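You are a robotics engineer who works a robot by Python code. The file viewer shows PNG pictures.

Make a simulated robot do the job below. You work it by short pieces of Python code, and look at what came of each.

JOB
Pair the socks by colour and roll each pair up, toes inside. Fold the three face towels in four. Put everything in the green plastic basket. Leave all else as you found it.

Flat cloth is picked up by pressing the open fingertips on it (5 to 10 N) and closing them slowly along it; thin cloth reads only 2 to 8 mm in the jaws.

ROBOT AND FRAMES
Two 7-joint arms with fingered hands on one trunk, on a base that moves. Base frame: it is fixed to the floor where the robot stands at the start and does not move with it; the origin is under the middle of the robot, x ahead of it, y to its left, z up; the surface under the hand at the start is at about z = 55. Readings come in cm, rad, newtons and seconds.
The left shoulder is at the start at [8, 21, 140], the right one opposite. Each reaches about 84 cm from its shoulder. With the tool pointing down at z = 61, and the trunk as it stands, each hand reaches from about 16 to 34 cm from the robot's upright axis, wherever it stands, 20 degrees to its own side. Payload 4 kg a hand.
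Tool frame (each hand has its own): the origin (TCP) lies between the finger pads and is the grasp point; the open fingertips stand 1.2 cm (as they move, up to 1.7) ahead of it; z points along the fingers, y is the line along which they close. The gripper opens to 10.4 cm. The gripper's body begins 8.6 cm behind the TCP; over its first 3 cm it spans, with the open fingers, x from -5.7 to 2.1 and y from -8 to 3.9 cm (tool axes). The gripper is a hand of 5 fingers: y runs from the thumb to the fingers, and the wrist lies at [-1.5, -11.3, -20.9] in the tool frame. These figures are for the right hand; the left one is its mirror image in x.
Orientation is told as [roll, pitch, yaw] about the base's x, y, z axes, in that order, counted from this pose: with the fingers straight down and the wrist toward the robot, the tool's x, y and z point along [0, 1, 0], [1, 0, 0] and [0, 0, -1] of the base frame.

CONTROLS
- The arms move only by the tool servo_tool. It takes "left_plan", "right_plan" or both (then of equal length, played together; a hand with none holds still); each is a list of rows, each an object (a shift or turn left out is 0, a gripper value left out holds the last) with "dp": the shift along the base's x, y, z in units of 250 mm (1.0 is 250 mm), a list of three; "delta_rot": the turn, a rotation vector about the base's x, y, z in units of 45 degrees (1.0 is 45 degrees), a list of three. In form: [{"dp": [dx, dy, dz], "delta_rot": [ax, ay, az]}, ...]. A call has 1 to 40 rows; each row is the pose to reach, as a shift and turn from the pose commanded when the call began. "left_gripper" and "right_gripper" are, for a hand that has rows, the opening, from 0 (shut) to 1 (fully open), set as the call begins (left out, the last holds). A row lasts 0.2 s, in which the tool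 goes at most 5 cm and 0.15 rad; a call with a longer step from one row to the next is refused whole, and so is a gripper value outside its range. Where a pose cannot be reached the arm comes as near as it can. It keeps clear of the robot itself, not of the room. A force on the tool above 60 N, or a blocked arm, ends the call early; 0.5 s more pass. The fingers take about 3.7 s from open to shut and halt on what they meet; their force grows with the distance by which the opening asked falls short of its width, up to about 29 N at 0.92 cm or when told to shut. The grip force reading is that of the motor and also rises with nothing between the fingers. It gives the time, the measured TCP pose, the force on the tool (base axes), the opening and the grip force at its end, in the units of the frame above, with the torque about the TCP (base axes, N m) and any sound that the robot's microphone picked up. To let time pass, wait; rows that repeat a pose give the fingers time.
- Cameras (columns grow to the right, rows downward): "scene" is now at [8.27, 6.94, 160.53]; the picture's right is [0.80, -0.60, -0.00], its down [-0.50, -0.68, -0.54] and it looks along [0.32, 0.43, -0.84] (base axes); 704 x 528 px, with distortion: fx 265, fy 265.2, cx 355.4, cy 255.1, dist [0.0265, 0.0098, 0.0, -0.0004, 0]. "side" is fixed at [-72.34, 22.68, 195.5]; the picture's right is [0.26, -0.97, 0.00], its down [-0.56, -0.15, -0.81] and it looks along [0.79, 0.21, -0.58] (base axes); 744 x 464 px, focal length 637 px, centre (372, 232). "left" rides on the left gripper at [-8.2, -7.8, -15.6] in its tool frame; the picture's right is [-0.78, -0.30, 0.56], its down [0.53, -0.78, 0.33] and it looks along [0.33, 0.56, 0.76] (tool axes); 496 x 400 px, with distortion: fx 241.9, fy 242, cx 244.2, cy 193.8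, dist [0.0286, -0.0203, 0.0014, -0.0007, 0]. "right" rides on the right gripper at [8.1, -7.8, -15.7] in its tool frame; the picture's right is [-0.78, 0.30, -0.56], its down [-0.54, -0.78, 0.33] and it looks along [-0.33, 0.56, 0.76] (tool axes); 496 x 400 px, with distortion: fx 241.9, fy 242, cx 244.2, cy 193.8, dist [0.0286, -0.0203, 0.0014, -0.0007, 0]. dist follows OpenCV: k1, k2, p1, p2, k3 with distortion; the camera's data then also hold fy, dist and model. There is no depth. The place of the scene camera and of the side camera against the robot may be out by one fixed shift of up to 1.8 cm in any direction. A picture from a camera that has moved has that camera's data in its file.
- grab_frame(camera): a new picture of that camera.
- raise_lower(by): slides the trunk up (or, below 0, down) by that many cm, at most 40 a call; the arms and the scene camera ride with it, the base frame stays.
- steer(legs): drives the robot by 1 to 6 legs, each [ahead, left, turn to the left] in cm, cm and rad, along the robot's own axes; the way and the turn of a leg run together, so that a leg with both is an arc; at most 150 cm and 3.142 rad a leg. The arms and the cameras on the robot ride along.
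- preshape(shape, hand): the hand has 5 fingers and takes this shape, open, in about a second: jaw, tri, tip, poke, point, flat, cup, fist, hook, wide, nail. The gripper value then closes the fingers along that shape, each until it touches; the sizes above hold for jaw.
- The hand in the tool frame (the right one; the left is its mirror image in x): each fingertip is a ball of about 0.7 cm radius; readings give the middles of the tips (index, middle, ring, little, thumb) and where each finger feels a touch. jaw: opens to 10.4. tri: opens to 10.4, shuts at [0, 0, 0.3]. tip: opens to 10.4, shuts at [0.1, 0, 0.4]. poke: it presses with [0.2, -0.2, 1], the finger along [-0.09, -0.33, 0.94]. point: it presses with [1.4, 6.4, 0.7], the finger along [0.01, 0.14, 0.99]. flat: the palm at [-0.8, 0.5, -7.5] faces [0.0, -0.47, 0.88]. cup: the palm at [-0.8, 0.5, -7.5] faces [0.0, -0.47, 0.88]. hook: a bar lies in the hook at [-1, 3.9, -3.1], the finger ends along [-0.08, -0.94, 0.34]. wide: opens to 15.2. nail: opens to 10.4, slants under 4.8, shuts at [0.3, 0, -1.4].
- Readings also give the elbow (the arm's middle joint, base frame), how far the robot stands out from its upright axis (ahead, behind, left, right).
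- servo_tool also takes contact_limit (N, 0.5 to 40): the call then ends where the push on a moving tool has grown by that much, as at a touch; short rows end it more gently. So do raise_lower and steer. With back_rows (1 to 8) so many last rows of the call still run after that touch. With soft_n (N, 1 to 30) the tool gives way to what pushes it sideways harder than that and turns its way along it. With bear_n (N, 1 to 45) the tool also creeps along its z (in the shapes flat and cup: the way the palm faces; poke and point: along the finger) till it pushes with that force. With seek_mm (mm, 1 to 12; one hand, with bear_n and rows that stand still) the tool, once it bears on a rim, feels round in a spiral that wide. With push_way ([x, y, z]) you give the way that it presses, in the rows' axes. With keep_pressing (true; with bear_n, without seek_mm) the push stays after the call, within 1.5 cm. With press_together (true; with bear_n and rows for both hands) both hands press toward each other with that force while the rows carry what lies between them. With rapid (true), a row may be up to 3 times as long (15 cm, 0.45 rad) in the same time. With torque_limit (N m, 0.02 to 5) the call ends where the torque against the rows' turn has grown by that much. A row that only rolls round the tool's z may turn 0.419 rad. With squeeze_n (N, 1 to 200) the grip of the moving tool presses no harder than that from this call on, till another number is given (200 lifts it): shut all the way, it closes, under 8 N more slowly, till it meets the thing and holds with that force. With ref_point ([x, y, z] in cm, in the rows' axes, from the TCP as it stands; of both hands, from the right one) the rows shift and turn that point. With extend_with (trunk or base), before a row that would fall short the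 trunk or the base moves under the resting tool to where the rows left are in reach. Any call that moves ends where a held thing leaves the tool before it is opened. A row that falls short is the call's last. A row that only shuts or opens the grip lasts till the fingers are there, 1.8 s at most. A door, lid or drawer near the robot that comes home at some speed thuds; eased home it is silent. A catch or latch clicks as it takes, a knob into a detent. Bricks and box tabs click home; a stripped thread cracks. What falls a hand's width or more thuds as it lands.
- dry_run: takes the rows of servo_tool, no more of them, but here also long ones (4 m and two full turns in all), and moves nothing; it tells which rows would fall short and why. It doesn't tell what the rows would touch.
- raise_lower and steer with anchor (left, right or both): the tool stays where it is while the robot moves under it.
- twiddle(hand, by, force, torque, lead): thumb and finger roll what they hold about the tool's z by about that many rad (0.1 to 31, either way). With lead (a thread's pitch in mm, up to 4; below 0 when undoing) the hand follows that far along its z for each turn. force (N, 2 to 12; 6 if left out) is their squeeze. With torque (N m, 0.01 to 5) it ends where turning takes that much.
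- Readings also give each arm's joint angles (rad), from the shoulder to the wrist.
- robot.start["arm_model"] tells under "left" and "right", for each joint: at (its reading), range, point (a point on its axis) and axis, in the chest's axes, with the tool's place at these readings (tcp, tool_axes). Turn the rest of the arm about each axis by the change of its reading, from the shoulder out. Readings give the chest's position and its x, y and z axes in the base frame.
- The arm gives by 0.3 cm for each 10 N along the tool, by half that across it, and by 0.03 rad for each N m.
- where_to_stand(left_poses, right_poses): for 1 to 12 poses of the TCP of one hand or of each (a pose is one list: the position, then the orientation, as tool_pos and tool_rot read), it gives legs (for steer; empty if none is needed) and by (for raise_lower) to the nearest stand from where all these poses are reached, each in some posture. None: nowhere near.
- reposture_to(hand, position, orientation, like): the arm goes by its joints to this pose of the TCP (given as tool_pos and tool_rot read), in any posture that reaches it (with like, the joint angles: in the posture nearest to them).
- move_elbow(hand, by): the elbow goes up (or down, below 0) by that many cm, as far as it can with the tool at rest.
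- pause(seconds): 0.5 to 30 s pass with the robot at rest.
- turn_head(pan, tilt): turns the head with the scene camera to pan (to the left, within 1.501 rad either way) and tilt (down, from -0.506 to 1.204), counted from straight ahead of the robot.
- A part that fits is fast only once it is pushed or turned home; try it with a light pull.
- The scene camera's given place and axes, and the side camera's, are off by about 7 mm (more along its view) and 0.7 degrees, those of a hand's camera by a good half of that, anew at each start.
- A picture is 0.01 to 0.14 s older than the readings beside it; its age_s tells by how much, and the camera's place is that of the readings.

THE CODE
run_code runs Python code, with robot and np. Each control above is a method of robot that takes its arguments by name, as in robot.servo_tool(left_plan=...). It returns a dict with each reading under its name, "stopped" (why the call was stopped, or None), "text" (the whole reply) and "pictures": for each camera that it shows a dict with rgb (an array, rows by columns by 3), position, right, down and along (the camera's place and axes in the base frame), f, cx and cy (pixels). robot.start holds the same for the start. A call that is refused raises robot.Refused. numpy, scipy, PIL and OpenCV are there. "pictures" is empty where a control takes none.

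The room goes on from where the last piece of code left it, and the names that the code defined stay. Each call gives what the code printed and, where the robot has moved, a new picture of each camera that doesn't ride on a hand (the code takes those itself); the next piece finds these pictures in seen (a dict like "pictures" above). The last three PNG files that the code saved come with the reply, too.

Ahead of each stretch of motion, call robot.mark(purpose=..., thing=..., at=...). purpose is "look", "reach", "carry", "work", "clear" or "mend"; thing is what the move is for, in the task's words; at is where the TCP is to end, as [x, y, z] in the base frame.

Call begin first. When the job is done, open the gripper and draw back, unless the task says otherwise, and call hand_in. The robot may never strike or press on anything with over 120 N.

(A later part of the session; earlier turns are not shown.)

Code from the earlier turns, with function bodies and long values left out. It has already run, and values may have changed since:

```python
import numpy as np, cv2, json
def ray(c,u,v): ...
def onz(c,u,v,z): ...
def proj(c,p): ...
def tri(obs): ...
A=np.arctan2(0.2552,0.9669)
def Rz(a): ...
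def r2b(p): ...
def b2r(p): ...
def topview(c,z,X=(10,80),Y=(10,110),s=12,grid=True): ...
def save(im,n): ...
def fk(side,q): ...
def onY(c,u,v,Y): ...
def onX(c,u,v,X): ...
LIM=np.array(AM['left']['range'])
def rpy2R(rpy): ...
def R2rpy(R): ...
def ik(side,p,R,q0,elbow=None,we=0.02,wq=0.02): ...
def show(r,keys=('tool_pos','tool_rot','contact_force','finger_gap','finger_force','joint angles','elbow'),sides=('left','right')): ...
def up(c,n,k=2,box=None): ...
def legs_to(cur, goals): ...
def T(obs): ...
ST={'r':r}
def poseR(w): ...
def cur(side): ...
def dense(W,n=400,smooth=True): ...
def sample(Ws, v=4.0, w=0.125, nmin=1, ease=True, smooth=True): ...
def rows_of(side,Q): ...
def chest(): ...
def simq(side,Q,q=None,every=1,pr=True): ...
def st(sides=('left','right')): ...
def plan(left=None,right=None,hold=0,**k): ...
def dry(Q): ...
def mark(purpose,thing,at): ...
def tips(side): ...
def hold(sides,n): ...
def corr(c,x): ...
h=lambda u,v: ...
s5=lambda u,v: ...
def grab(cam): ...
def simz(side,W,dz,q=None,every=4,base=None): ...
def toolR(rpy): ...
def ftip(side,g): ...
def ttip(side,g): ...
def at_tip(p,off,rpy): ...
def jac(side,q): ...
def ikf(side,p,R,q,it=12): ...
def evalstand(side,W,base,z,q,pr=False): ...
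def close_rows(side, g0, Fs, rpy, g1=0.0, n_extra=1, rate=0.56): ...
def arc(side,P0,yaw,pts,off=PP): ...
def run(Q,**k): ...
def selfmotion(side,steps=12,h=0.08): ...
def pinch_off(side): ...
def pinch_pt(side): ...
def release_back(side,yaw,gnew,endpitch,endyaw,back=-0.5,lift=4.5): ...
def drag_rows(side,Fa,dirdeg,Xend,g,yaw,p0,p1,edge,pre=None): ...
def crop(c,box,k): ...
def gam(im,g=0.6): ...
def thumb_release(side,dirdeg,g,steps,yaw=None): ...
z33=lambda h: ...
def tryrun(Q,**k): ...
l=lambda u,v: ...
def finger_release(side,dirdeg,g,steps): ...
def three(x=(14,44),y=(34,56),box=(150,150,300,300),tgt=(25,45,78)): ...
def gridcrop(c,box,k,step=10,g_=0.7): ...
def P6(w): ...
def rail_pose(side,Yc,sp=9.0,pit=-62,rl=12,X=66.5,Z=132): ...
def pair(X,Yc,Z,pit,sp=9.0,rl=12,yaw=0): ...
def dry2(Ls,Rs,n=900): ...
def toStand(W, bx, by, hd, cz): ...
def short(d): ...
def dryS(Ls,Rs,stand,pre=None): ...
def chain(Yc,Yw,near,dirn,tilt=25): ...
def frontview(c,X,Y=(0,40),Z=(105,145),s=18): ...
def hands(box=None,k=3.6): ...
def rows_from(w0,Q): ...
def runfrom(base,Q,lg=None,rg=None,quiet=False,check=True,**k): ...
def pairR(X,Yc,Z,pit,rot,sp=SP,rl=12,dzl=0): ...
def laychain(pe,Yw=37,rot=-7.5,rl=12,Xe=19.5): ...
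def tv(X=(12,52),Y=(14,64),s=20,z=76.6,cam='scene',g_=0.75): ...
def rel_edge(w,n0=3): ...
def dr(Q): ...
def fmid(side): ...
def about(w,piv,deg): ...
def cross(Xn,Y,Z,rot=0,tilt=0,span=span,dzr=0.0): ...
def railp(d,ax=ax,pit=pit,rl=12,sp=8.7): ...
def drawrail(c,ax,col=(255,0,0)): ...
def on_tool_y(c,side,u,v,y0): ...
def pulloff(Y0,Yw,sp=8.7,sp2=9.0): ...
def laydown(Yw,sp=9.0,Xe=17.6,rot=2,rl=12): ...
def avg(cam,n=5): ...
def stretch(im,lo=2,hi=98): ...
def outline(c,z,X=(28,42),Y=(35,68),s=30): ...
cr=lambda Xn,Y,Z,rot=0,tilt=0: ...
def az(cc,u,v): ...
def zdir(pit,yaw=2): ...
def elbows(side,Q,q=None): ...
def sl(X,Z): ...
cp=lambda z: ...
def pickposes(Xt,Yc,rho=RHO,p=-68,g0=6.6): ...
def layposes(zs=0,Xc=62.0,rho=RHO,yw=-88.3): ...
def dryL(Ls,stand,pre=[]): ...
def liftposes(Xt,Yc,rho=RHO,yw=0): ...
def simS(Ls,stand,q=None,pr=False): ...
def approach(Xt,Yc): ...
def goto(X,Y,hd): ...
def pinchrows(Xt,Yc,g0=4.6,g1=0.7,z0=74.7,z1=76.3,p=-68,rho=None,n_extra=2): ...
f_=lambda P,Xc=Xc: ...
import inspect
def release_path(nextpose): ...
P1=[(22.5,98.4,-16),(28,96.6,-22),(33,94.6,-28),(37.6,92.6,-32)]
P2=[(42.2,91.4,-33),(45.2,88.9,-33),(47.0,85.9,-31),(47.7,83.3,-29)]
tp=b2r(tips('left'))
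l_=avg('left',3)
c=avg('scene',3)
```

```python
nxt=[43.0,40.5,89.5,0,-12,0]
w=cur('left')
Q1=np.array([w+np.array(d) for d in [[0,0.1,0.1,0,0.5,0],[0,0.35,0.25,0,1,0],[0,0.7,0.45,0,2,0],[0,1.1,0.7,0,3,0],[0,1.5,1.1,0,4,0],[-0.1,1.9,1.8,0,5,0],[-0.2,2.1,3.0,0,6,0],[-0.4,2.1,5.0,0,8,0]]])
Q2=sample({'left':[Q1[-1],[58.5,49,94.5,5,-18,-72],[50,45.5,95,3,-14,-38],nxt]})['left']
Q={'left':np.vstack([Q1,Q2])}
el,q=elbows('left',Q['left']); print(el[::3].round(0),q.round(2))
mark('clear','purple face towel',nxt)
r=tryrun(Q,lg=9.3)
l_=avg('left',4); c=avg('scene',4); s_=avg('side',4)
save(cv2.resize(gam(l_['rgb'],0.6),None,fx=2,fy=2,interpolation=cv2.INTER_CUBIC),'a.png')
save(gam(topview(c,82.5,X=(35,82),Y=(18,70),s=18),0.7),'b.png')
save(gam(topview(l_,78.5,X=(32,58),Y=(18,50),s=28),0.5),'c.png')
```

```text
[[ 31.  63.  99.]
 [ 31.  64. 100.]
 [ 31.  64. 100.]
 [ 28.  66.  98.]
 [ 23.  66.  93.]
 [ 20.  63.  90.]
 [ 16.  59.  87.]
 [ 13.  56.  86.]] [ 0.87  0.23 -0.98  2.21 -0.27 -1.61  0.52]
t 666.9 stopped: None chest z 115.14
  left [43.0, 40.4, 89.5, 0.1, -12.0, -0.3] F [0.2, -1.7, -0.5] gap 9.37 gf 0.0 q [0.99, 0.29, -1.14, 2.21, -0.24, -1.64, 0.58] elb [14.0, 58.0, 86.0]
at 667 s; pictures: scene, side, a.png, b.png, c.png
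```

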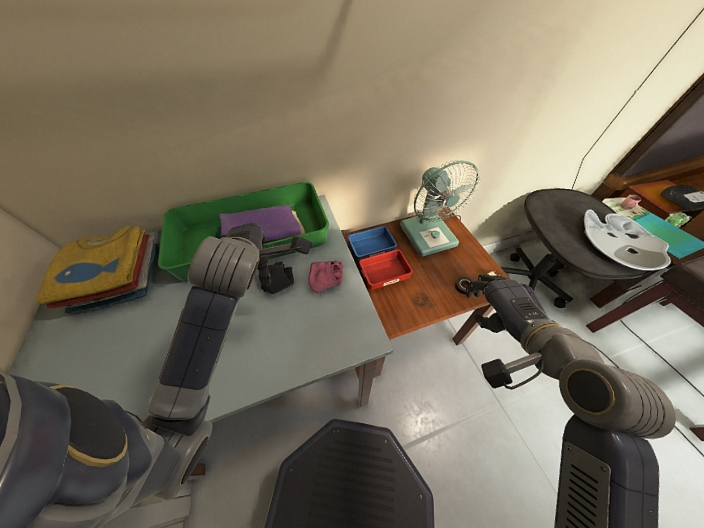

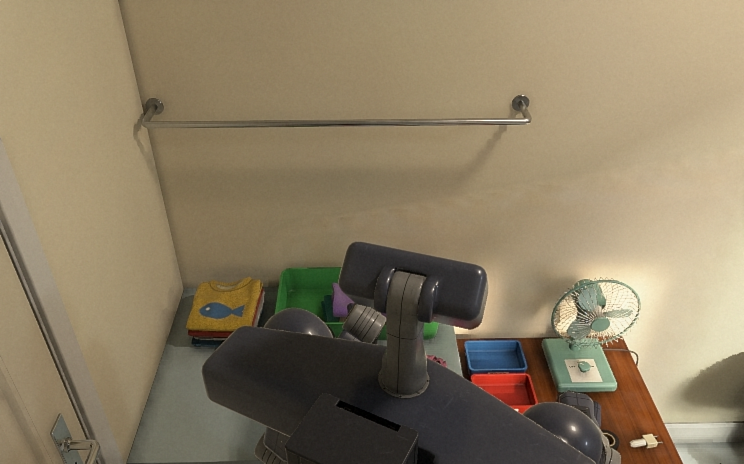

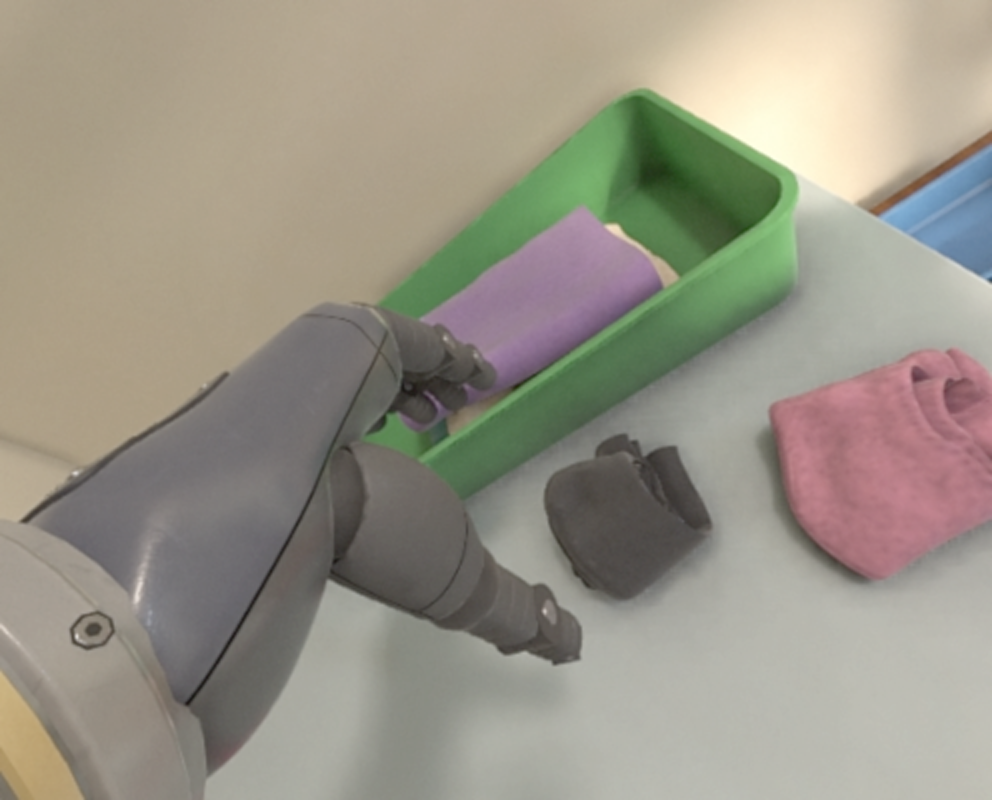

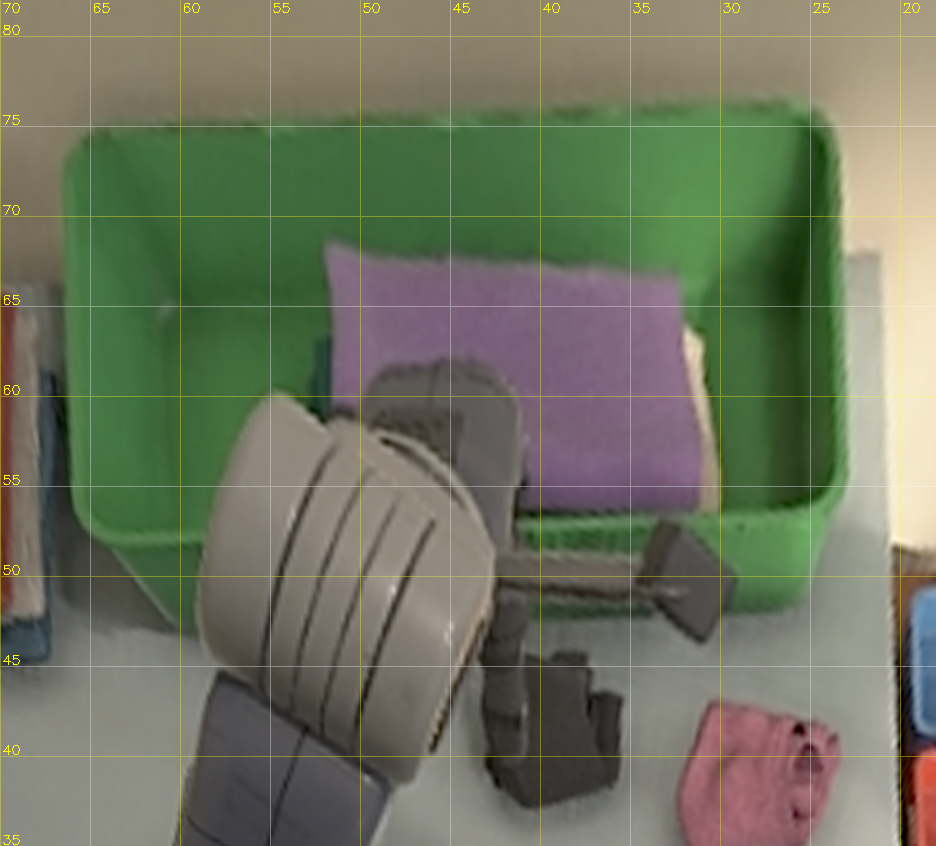

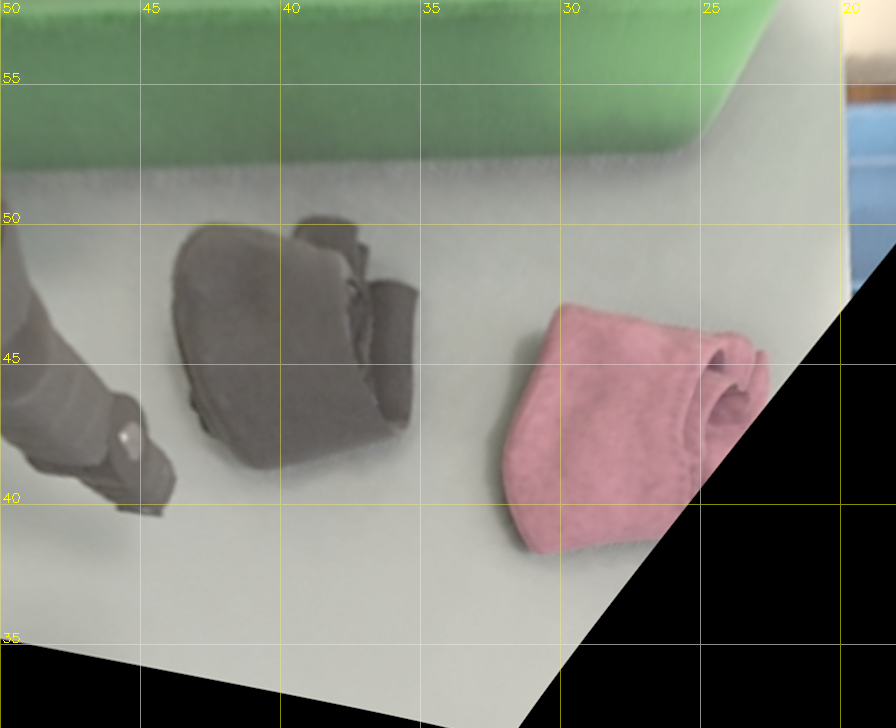

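```python
c_,Rc=chest(); print(b2r(c_))
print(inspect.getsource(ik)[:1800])
def simW(W,dz=0,q=None,v=3):
    Qq=sample({'left':[cur('left')]+W if q is None else W},v=v)['left']
    c_,Rc=chest(); c_=c_+[0,0,dz]; q=np.array(ST['r']['left_joint angles']) if q is None else q; out=[]
    for w in Qq:
        p,Rr=poseR(w); q,e,el=ik('left',Rc.T@(p-c_),Rc.T@Rr,q,wq=0.05); out.append(np.concatenate([w,q,[e],b2r(Rc@el+c_)]))
    return np.array(out)
np.set_printoptions(suppress=True,linewidth=200)
for dz in (0,6,10):
    o=simW([[45.4,39.4,82,0,-10,0],[45.5,39.4,77.8,0,-10,0],[45.5,40,89,0,-10,0],[60,54,91,0,-10,0],[68,58,85,0,-10,0],[68,58,78.3,0,-10,0]],dz)
    print(dz); print(o[::2].round(2))
```

```text
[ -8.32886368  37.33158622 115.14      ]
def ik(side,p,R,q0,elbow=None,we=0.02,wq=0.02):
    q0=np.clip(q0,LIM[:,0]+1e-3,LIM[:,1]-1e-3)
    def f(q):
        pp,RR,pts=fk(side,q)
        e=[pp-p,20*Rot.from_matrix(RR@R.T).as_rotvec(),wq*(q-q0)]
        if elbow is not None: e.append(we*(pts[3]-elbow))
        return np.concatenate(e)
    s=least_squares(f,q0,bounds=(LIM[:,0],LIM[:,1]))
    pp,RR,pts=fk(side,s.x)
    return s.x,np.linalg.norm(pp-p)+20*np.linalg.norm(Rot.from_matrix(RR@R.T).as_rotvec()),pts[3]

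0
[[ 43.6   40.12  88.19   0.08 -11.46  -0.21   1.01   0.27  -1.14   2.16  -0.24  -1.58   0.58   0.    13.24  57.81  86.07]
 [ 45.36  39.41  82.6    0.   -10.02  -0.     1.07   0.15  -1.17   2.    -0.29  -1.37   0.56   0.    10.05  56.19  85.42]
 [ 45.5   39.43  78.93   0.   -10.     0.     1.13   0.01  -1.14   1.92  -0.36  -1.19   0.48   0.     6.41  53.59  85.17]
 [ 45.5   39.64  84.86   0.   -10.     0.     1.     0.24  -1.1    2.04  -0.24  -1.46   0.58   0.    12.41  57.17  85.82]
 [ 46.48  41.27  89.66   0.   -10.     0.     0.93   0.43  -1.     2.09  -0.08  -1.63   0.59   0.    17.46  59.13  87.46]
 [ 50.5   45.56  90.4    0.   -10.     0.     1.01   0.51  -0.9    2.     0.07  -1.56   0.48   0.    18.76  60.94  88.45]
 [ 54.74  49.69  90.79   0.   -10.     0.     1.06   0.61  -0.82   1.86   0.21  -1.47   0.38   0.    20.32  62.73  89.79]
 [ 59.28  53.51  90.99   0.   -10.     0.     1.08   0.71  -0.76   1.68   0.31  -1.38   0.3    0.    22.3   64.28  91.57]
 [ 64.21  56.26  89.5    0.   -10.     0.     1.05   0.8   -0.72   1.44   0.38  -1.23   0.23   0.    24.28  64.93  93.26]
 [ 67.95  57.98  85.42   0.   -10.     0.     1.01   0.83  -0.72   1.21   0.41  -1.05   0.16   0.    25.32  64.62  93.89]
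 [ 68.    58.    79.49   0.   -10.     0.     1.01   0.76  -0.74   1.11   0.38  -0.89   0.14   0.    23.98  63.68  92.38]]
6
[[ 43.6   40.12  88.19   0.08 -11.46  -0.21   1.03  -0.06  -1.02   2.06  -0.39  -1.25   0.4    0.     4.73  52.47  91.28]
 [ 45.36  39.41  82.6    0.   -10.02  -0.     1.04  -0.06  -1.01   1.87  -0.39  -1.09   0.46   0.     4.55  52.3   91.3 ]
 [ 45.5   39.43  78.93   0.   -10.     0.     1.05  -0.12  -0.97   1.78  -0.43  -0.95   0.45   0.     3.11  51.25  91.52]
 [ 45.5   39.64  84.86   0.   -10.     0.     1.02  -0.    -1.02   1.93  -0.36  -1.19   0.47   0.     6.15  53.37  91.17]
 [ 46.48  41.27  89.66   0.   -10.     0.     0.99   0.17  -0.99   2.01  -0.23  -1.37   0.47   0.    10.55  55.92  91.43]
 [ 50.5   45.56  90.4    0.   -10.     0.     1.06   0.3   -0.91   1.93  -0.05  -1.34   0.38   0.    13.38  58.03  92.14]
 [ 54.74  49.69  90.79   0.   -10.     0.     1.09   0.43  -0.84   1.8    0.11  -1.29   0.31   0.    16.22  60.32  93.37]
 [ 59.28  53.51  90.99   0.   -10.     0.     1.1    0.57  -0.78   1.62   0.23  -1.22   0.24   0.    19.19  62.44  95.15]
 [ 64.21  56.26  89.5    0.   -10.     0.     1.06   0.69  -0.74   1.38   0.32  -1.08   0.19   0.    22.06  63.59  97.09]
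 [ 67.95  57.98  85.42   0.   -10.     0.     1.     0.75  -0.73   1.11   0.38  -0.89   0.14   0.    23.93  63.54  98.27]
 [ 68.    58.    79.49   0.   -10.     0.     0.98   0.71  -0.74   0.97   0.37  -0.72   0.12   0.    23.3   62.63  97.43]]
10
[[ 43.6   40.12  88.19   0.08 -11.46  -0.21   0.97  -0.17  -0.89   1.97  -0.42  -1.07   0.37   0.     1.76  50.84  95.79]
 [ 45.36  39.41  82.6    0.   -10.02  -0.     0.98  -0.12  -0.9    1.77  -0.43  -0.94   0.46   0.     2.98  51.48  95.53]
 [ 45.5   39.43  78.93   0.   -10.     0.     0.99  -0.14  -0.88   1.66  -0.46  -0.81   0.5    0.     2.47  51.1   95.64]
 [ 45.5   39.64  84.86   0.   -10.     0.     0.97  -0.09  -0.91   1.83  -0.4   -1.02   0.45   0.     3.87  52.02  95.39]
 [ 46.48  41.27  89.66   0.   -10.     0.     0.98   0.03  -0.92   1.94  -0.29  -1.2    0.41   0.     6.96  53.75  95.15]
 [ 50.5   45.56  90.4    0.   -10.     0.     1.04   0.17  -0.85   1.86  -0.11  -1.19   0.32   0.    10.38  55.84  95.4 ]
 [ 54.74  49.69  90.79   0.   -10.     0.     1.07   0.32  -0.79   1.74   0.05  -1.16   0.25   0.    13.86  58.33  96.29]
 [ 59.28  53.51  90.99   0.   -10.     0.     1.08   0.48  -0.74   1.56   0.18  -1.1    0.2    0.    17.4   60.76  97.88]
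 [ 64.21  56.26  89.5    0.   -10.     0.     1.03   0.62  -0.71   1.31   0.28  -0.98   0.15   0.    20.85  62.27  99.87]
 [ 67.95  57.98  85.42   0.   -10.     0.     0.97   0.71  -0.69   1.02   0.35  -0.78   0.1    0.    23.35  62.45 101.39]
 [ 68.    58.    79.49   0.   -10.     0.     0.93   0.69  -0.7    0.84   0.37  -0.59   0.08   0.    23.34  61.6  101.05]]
at 667 s; pictures: none, as the robot has not moved
```

```python
ims=[]
for z in (83.0,84.0):
    ims.append(np.vstack([gam(topview(cc,z,X=(46,58),Y=(20,50),s=24),0.7) for cc in (l_,c)]))
save(np.hstack(ims),'a.png')
ims=[]
for z in (78.0,80.0):
    ims.append(np.vstack([gam(topview(cc,z,X=(35,55),Y=(20,47),s=22),0.45) for cc in (l_,c)]))
save(np.hstack(ims),'b.png')
print(b2r(l_['position']).round(1),b2r(c['position']).round(1)); print(b2r(tips('left')).round(1))
```

```text
[ 32.4  32.4 103.4] [  1.9  32.7 135.4]
[[48.4 39.8 90.2]
 [48.3 41.5 90.3]
 [48.3 43.1 90.5]
 [47.9 44.6 92.3]
 [37.7 40.4 88.1]]
at 667 s; pictures: a.png, b.png
```

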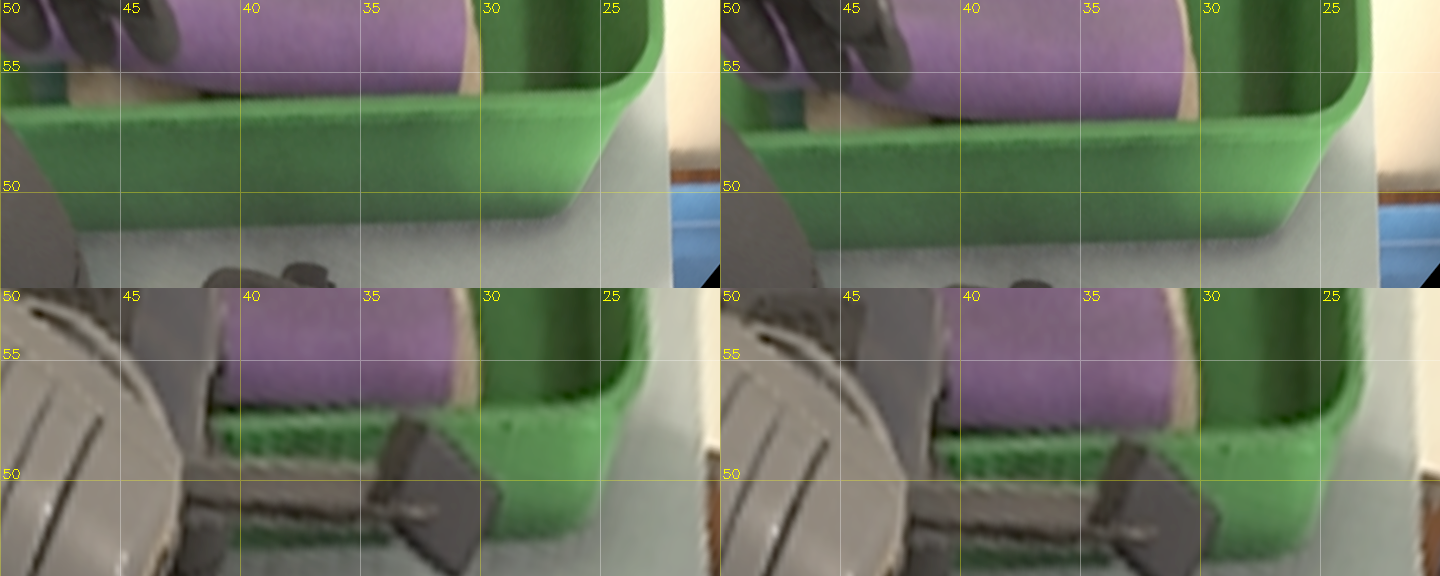

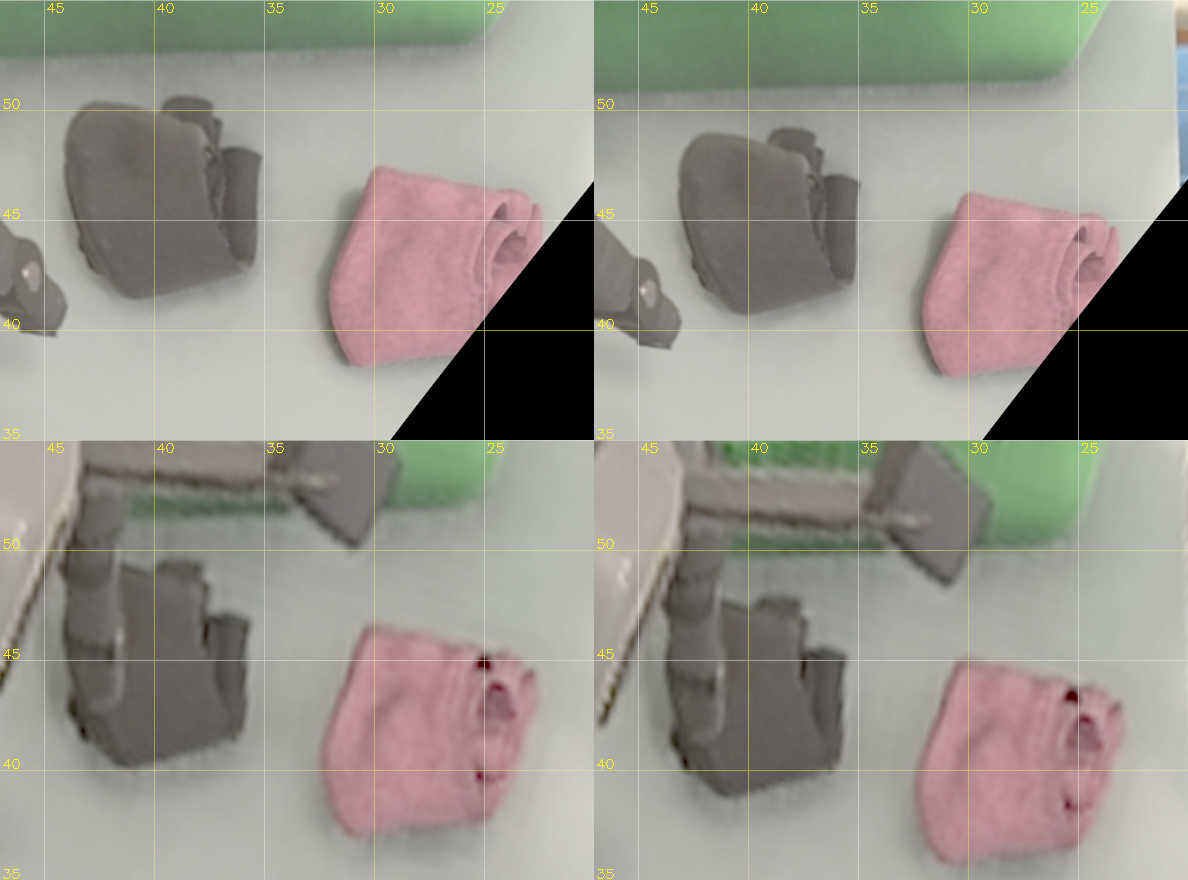

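```python
print(LIM.round(2))
q0=np.array([0.86,1.05,-0.51,0.42,1.6,-1.57,-1.84])
def ikS(w,stand,q=q0):
    c_,Rc=chest(); ww=toStand([w],*stand)[0]; p,Rr=poseR(np.array(ww)); q,e,el=ik('left',Rc.T@(p-c_),Rc.T@Rr,q,wq=0.01); return q,e
x_,y_,h_=ST['r']['robot x, y, heading']; b0=b2r([x_,y_,0]); NOW=(b0[0],b0[1],np.rad2deg(h_-A),115.14); print(NOW)
for stand in (NOW,(NOW[0],NOW[1],NOW[2],107),(-8,45,-35,112),(-8,48,-40,110)):
    print(stand)
    for w in ([68,58.5,78.2,0,-5,-88],[68,58.5,78.2,0,-5,-70],[68,58.5,78.2,10,-5,-88],[68,58.5,78.2,-10,-5,-88],[68,58.5,78.2,-10,-5,-75],[59.3,58.5,78.2,0,-5,-88],[68,52,86.5,0,-5,-88]):
        q,e=ikS(w,stand); print('  ',w,q.round(2),round(e,2))
```

```text
[[-1.87  1.87]
 [-1.15  2.16]
 [-2.57  2.57]
 [ 0.03  2.57]
 [-2.86  2.86]
 [-2.01  2.01]
 [-3.    3.  ]]
(np.float64(-8.613969447348396), np.float64(37.231014361149875), np.float64(-26.702787287612306), 115.14)
(np.float64(-8.613969447348396), np.float64(37.231014361149875), np.float64(-26.702787287612306), 115.14)
   [68, 58.5, 78.2, 0, -5, -88] [ 0.77  1.29 -0.21  0.03  0.91 -1.4  -1.96] 5.81
   [68, 58.5, 78.2, 0, -5, -70] [ 0.79  1.27 -0.4   0.03  1.15 -1.29 -1.73] 2.31
   [68, 58.5, 78.2, 10, -5, -88] [ 0.79  1.27 -0.38  0.03  1.13 -1.35 -2.07] 2.77
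   [68, 58.5, 78.2, -10, -5, -88] [ 0.76  1.3  -0.11  0.03  0.77 -1.45 -1.85] 8.98
   [68, 58.5, 78.2, -10, -5, -75] [ 0.78  1.28 -0.18  0.03  0.9  -1.38 -1.7 ] 6.58
   [59.3, 58.5, 78.2, 0, -5, -88] [ 0.94  1.14 -0.72  0.35  1.36 -1.59 -1.83] 0.0
   [68, 52, 86.5, 0, -5, -88] [ 0.68  1.41 -0.37  0.03  1.09 -1.51 -1.79] 2.83
(np.float64(-8.613969447348396), np.float64(37.231014361149875), np.float64(-26.702787287612306), 107)
   [68, 58.5, 78.2, 0, -5, -88] [ 0.77  1.41 -0.27  0.03  0.98 -1.54 -1.87] 4.32
   [68, 58.5, 78.2, 0, -5, -70] [ 0.79  1.41 -0.58  0.03  1.32 -1.43 -1.64] 0.72
   [68, 58.5, 78.2, 10, -5, -88] [ 0.79  1.41 -0.52  0.03  1.26 -1.49 -1.98] 1.18
   [68, 58.5, 78.2, -10, -5, -88] [ 0.76  1.42 -0.15  0.03  0.82 -1.59 -1.77] 7.55
   [68, 58.5, 78.2, -10, -5, -75] [ 0.78  1.41 -0.23  0.03  0.95 -1.51 -1.61] 5.05
   [59.3, 58.5, 78.2, 0, -5, -88] [ 1.    1.19 -0.7   0.56  1.37 -1.72 -1.64] 0.0
   [68, 52, 86.5, 0, -5, -88] [ 0.68  1.55 -0.42  0.03  1.14 -1.62 -1.7 ] 2.28
(-8, 45, -35, 112)
   [68, 58.5, 78.2, 0, -5, -88] [ 0.85  1.32 -0.48  0.03  1.19 -1.49 -1.86] 1.64
   [68, 58.5, 78.2, 0, -5, -70] [ 0.99  1.15 -0.66  0.43  1.33 -1.37 -1.45] 0.0
   [68, 58.5, 78.2, 10, -5, -88] [ 0.97  1.18 -0.67  0.37  1.37 -1.43 -1.82] 0.0
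   [68, 58.5, 78.2, -10, -5, -88] [ 0.84  1.33 -0.24  0.03  0.93 -1.54 -1.76] 4.88
   [68, 58.5, 78.2, -10, -5, -75] [ 0.86  1.32 -0.41  0.03  1.14 -1.47 -1.6 ] 2.36
   [59.3, 58.5, 78.2, 0, -5, -88] [ 1.14  0.98 -0.68  0.81  1.29 -1.65 -1.53] 0.0
   [68, 52, 86.5, 0, -5, -88] [ 0.8   1.39 -0.68  0.21  1.4  -1.58 -1.6 ] 0.0
(-8, 48, -40, 110)
   [68, 58.5, 78.2, 0, -5, -88] [ 0.92  1.35 -0.68  0.03  1.4  -1.54 -1.82] 0.1
   [68, 58.5, 78.2, 0, -5, -70] [ 1.11  1.1  -0.64  0.61  1.27 -1.41 -1.33] 0.0
   [68, 58.5, 78.2, 10, -5, -88] [ 1.1   1.13 -0.65  0.56  1.32 -1.47 -1.69] 0.0
   [68, 58.5, 78.2, -10, -5, -88] [ 0.91  1.36 -0.34  0.03  1.03 -1.59 -1.72] 3.36
   [68, 58.5, 78.2, -10, -5, -75] [ 0.93  1.35 -0.57  0.03  1.31 -1.52 -1.57] 0.8
   [59.3, 58.5, 78.2, 0, -5, -88] [ 1.24  0.95 -0.65  0.93  1.26 -1.69 -1.44] 0.0
   [68, 52, 86.5, 0, -5, -88] [ 0.93  1.34 -0.67  0.41  1.38 -1.61 -1.46] 0.0
at 667 s; pictures: none, as the robot has not moved
```

```python
for stand in ((-8,50,-40,115.14),(-8,52,-45,115.14),(-7.5,52,-50,115.14),(-7.5,55,-45,115.14),(-7.5,55,-55,115.14),(-6,52,-45,115.14)):
    print(stand)
    for w in ([68,58.5,78.2,4,-5,-85],[68,58.5,78.2,6,-5,-80],[68,52,86.5,4,-5,-85],[59.3,58.5,78.2,4,-5,-88]):
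        q,e=ikS(w,stand); print('  ',w,q.round(2),round(e,2))
    q,e=ikS([42.7,27.5,77.7,4,-4,0],stand,np.array([1,0.2,-1.1,1.9,-0.3,-1.2,0.6])); print('   pink',q.round(2),round(e,2))
# base nose and table leg
for z in (0,10,20,25,30):
    print(z,'nose',[b2r(onz(c,u,v,z)).round(1).tolist() for u,v in ((333,420),(388,428),(292,455),(428,490))],'foot',b2r(onz(c,364,406,0)).round(1))
save(gam(crop(c,(100,300,480,528),3),0.7),'a.png')
```

```text
(-8, 50, -40, 115.14)
   [68, 58.5, 78.2, 4, -5, -85] [ 0.98  1.16 -0.68  0.28  1.37 -1.39 -1.75] 0.0
   [68, 58.5, 78.2, 6, -5, -80] [ 1.05  1.06 -0.66  0.51  1.3  -1.34 -1.6 ] 0.0
   [68, 52, 86.5, 4, -5, -85] [ 0.95  1.17 -0.66  0.6   1.31 -1.46 -1.41] 0.0
   [59.3, 58.5, 78.2, 4, -5, -88] [ 1.22  0.83 -0.66  0.96  1.2  -1.56 -1.53] 0.0
   pink [ 0.26  0.57 -0.94  1.47 -0.26 -1.69  1.25] 0.0
(-8, 52, -45, 115.14)
   [68, 58.5, 78.2, 4, -5, -85] [ 1.1   1.11 -0.67  0.41  1.34 -1.41 -1.69] 0.0
   [68, 58.5, 78.2, 6, -5, -80] [ 1.16  1.01 -0.65  0.6   1.27 -1.35 -1.56] 0.0
   [68, 52, 86.5, 4, -5, -85] [ 1.06  1.13 -0.65  0.68  1.29 -1.47 -1.38] 0.0
   [59.3, 58.5, 78.2, 4, -5, -88] [ 1.31  0.79 -0.63  1.01  1.16 -1.58 -1.51] 0.0
   pink [ 0.32  0.56 -0.93  1.47 -0.27 -1.71  1.26] 0.0
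(-7.5, 52, -50, 115.14)
   [68, 58.5, 78.2, 4, -5, -85] [ 1.25  1.06 -0.65  0.5   1.3  -1.44 -1.67] 0.0
   [68, 58.5, 78.2, 6, -5, -80] [ 1.3   0.98 -0.62  0.67  1.23 -1.39 -1.56] 0.0
   [68, 52, 86.5, 4, -5, -85] [ 1.2   1.09 -0.62  0.76  1.26 -1.52 -1.37] 0.0
   [59.3, 58.5, 78.2, 4, -5, -88] [ 1.44  0.75 -0.59  1.06  1.13 -1.63 -1.54] 0.0
   pink [ 0.46  0.49 -0.95  1.56 -0.32 -1.73  1.23] 0.0
(-7.5, 55, -45, 115.14)
   [68, 58.5, 78.2, 4, -5, -85] [ 1.08  1.06 -0.66  0.51  1.31 -1.38 -1.6 ] 0.0
   [68, 58.5, 78.2, 6, -5, -80] [ 1.13  0.97 -0.64  0.68  1.23 -1.33 -1.49] 0.0
   [68, 52, 86.5, 4, -5, -85] [ 1.02  1.11 -0.65  0.73  1.26 -1.45 -1.31] 0.0
   [59.3, 58.5, 78.2, 4, -5, -88] [ 1.27  0.75 -0.62  1.07  1.14 -1.55 -1.45] 0.0
   pink [ 0.21  0.63 -0.9   1.37 -0.24 -1.71  1.32] 0.0
(-7.5, 55, -55, 115.14)
   [68, 58.5, 78.2, 4, -5, -85] [ 1.34  1.02 -0.64  0.58  1.27 -1.45 -1.63] 0.0
   [68, 58.5, 78.2, 6, -5, -80] [ 1.38  0.94 -0.6   0.73  1.19 -1.4  -1.53] 0.0
   [68, 52, 86.5, 4, -5, -85] [ 1.27  1.06 -0.6   0.81  1.23 -1.52 -1.34] 0.0
   [59.3, 58.5, 78.2, 4, -5, -88] [ 1.5   0.72 -0.55  1.1   1.09 -1.64 -1.51] 0.0
   pink [ 0.49  0.5  -0.92  1.53 -0.32 -1.74  1.26] 0.0
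(-6, 52, -45, 115.14)
   [68, 58.5, 78.2, 4, -5, -85] [ 1.17  1.01 -0.66  0.61  1.28 -1.44 -1.61] 0.0
   [68, 58.5, 78.2, 6, -5, -80] [ 1.21  0.93 -0.63  0.76  1.21 -1.39 -1.5 ] 0.0
   [68, 52, 86.5, 4, -5, -85] [ 1.1   1.06 -0.63  0.83  1.25 -1.51 -1.31] 0.0
   [59.3, 58.5, 78.2, 4, -5, -88] [ 1.34  0.72 -0.61  1.12  1.12 -1.62 -1.49] 0.0
   pink [ 0.3   0.53 -0.95  1.51 -0.29 -1.75  1.29] 0.0
0 nose [[20.6, 35.9, 0.0], [10.6, 14.3, 0.0], [14.4, 54.5, 0.0], [-11.6, 7.3, 0.0]] foot [21.4 21.4  0. ]
10 nose [[19.2, 35.6, 10.0], [9.9, 15.7, 10.0], [13.5, 52.9, 10.0], [-10.6, 9.2, 10.0]] foot [21.4 21.4  0. ]
20 nose [[17.8, 35.4, 20.0], [9.3, 17.0, 20.0], [12.5, 51.3, 20.0], [-9.6, 11.1, 20.0]] foot [21.4 21.4  0. ]
25 nose [[17.1, 35.3, 25.0], [9.0, 17.7, 25.0], [12.1, 50.5, 25.0], [-9.1, 12.0, 25.0]] foot [21.4 21.4  0. ]
30 nose [[16.4, 35.2, 30.0], [8.7, 18.4, 30.0], [11.6, 49.7, 30.0], [-8.6, 13.0, 30.0]] foot [21.4 21.4  0. ]
at 667 s; pictures: a.png
```

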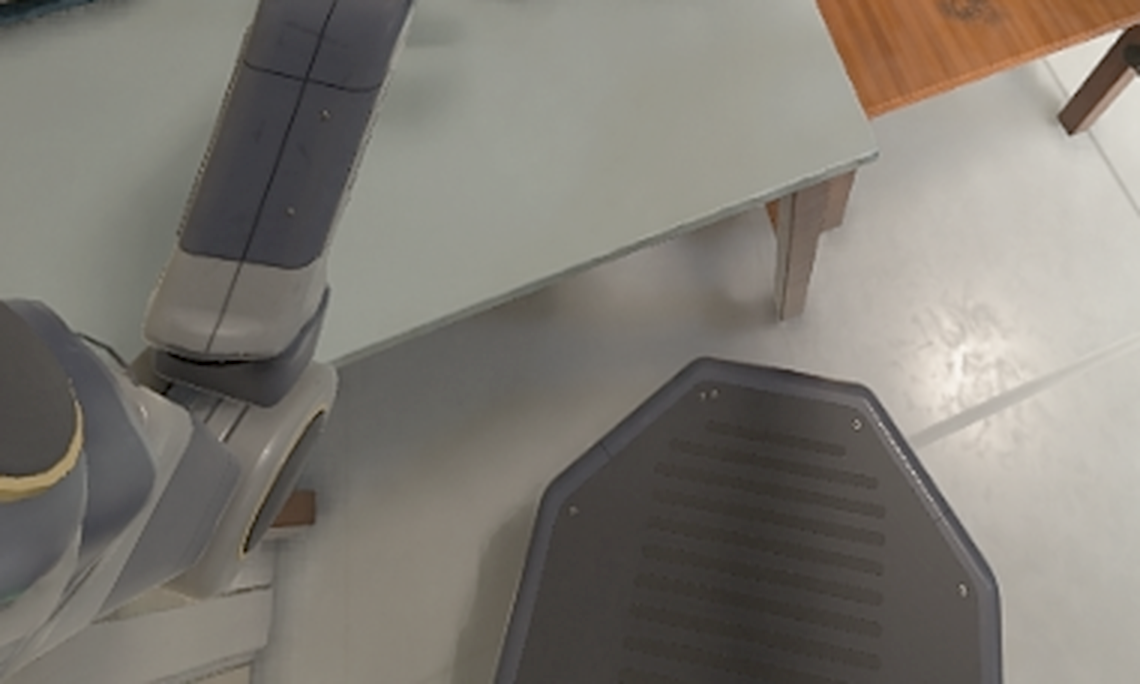

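```python
RST=(-8,52,-45,115.14)
mark('reach','black sock roll',[45.6,39.3,77.4])
W=[[44.8,39.5,84.0,2,-8,0],[45.25,39.3,80.5,3,-5,0],[45.45,39.3,78.4,3,-2.5,0],[45.6,39.3,77.4,3,-0.5,0]]
r=tryrun(plan(left=W,v=1.8),lg=8.8)
print(b2r(tips('left')).round(1)); print([l for l in r['text'].split('\n') if 'touch' in l])
l_=avg('left',4); c=avg('scene',4)
save(gam(crop(l_,(170,130,420,380),4),0.45),'a.png')
save(gam(crop(c,(200,200,360,330),6),0.5),'b.png')
```

```text
t 669.1 stopped: None chest z 115.2
  left [45.6, 39.3, 77.4, 2.7, -0.6, 0.2] F [1.5, -1.5, 2.4] gap 8.91 gf 0.1 q [0.99, 0.26, -1.14, 1.83, -0.19, -1.43, 0.62] elb [13.0, 58.0, 86.0]
[[50.7 38.8 77. ]
 [50.8 40.5 77.1]
 [50.8 42.  77.6]
 [50.7 43.6 79.2]
 [40.4 39.3 77.1]]
[]
at 670 s; pictures: scene, side, a.png, b.png
```

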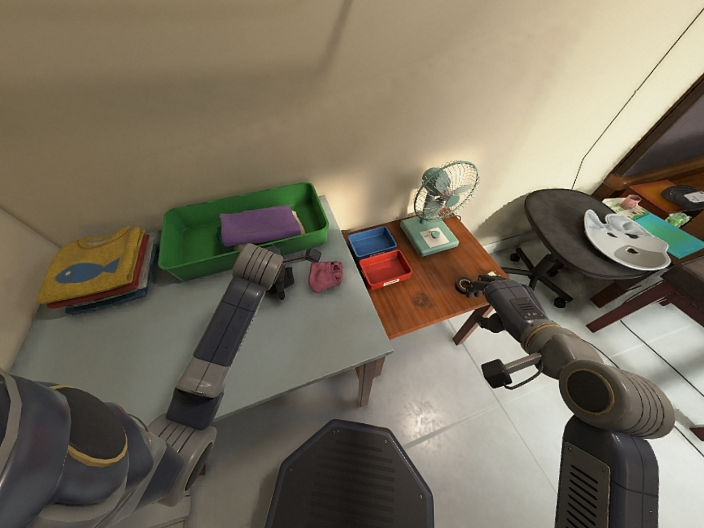

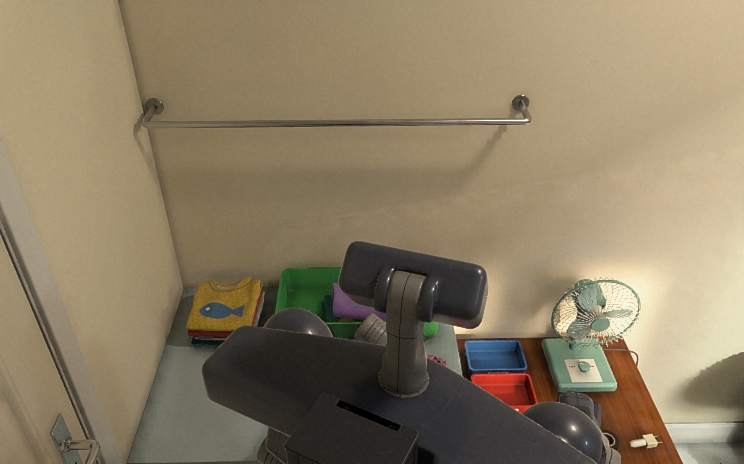

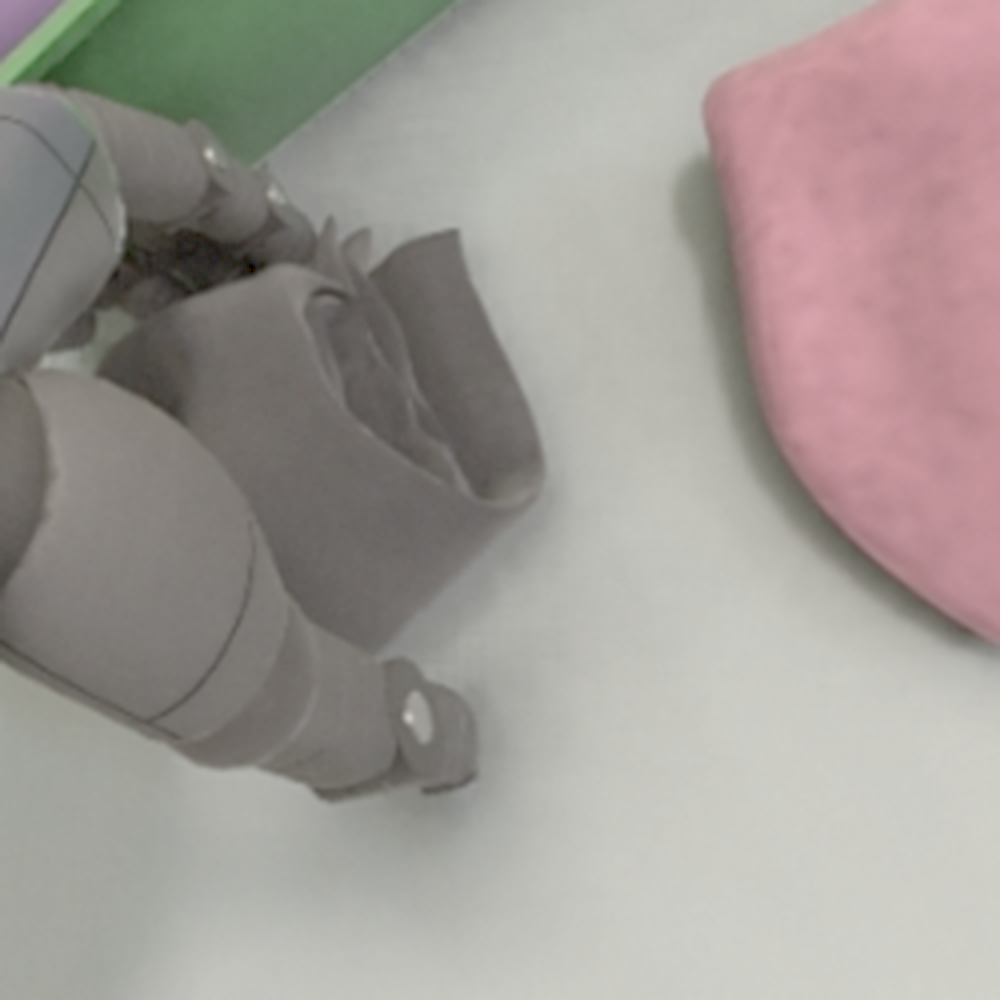

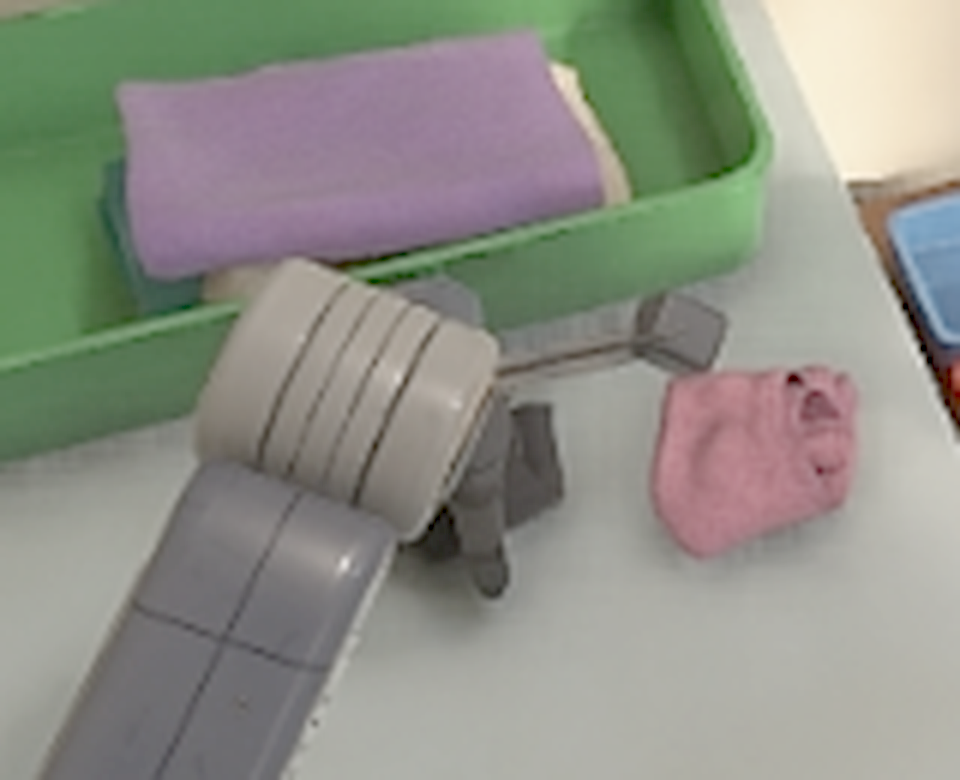

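```python
r=run(hold(['left'],9),lg=4.4,squeeze_n=7)
print(b2r(tips('left')).round(1)); print([l for l in r['text'].split('\n') if 'touch' in l])
l_=avg('left',4)
save(gam(crop(l_,(170,130,420,380),4),0.45),'a.png')
```

```text
t 672.5 stopped: None chest z 115.2
  left [45.6, 39.3, 77.4, 2.7, -0.6, 0.2] F [1.3, -1.4, 2.0] gap 3.33 gf 0.8 q [0.99, 0.26, -1.14, 1.83, -0.19, -1.43, 0.62] elb [13.0, 58.0, 86.0]
[[48.  38.7 76.9]
 [47.9 40.5 77.1]
 [47.5 42.1 77.5]
 [47.6 43.4 78.8]
 [43.  39.3 77.1]]
[]
at 673 s; pictures: scene, side, a.png
```

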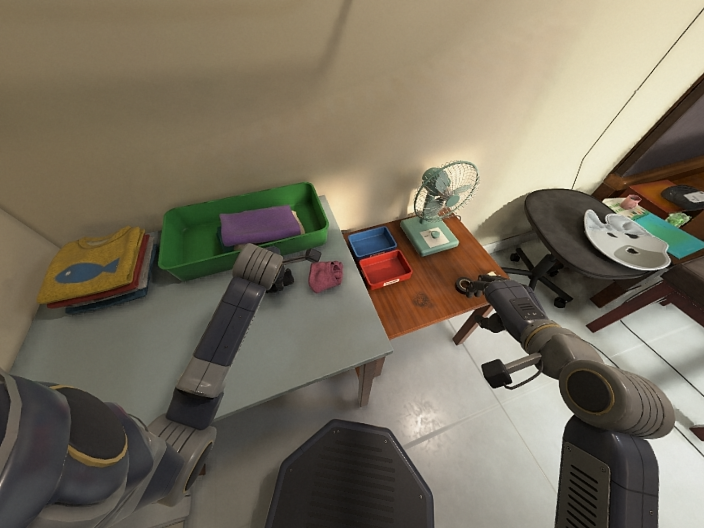

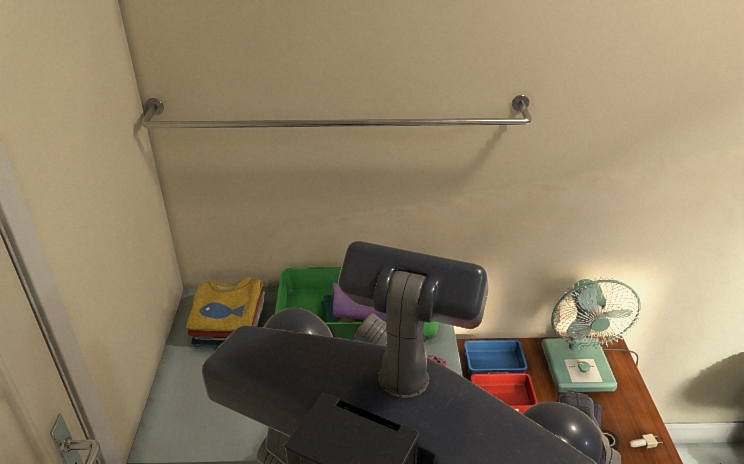

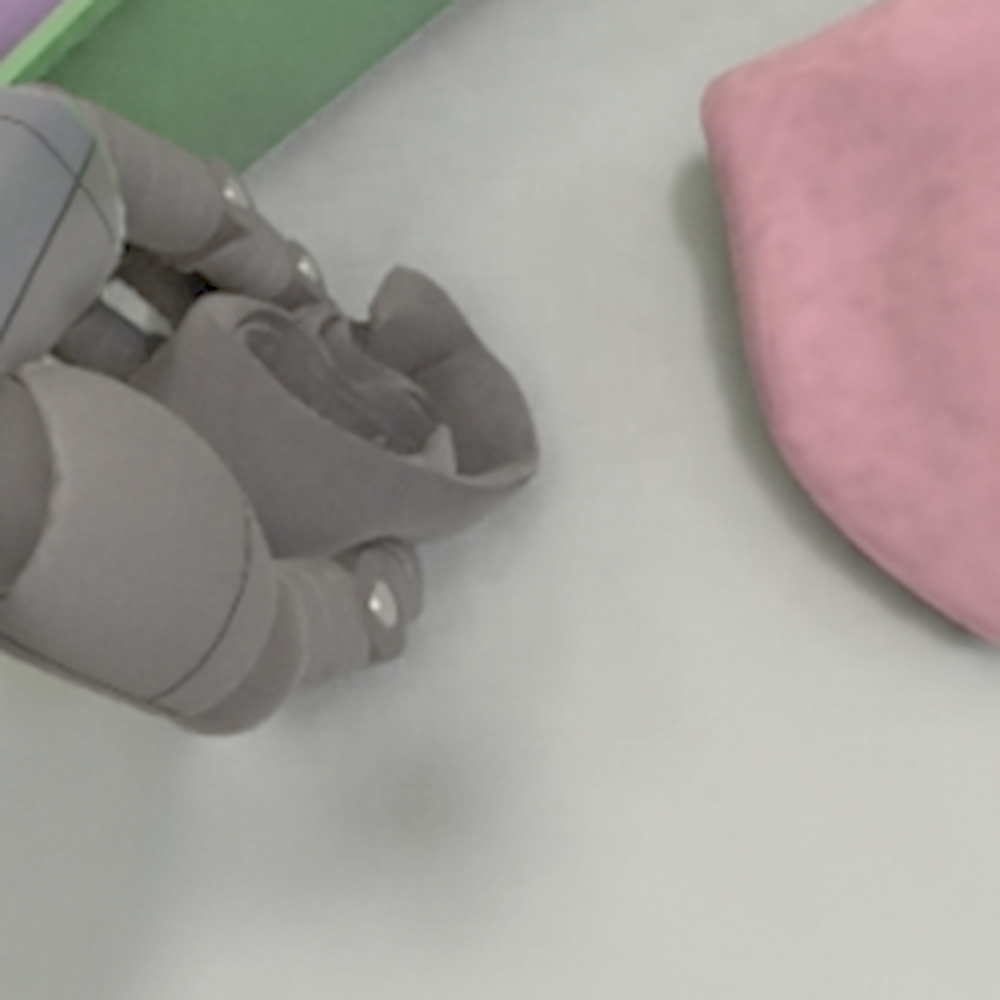

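```python
mark('carry','black sock roll',[68,58.5,78.2])
r=tryrun(plan(left=[[45.5,39.3,79.5,3,-1,0],[45.3,39.5,84,3,-3,-2],[45.8,40.5,89,4,-5,-8]],v=1.5))
print(b2r(tips('left')).round(1)); print([l for l in r['text'].split('\n') if 'touch' in l])
l_=avg('left',4); c=avg('scene',4)
save(gam(crop(l_,(170,130,420,380),4),0.45),'a.png')
save(gam(crop(c,(190,190,350,320),6),0.5),'b.png')
rr=avg('right',4); save(gam(cv2.resize(rr['rgb'],None,fx=2,fy=2,interpolation=cv2.INTER_CUBIC),0.6),'c.png')
```

```text
t 675.5 stopped: None chest z 115.16
  left [45.8, 40.5, 89.0, 4.1, -4.7, -8.1] F [-0.1, -0.6, -2.1] gap 2.24 gf 0.7 q [0.92, 0.51, -1.02, 2.06, 0.05, -1.7, 0.51] elb [20.0, 60.0, 88.0]
[[47.4 39.7 88.6]
 [47.7 41.4 88.8]
 [47.5 43.  89.3]
 [47.6 44.4 90.6]
 [43.9 40.8 88.5]]
[]
at 676 s; pictures: scene, side, a.png, b.png, c.png
```

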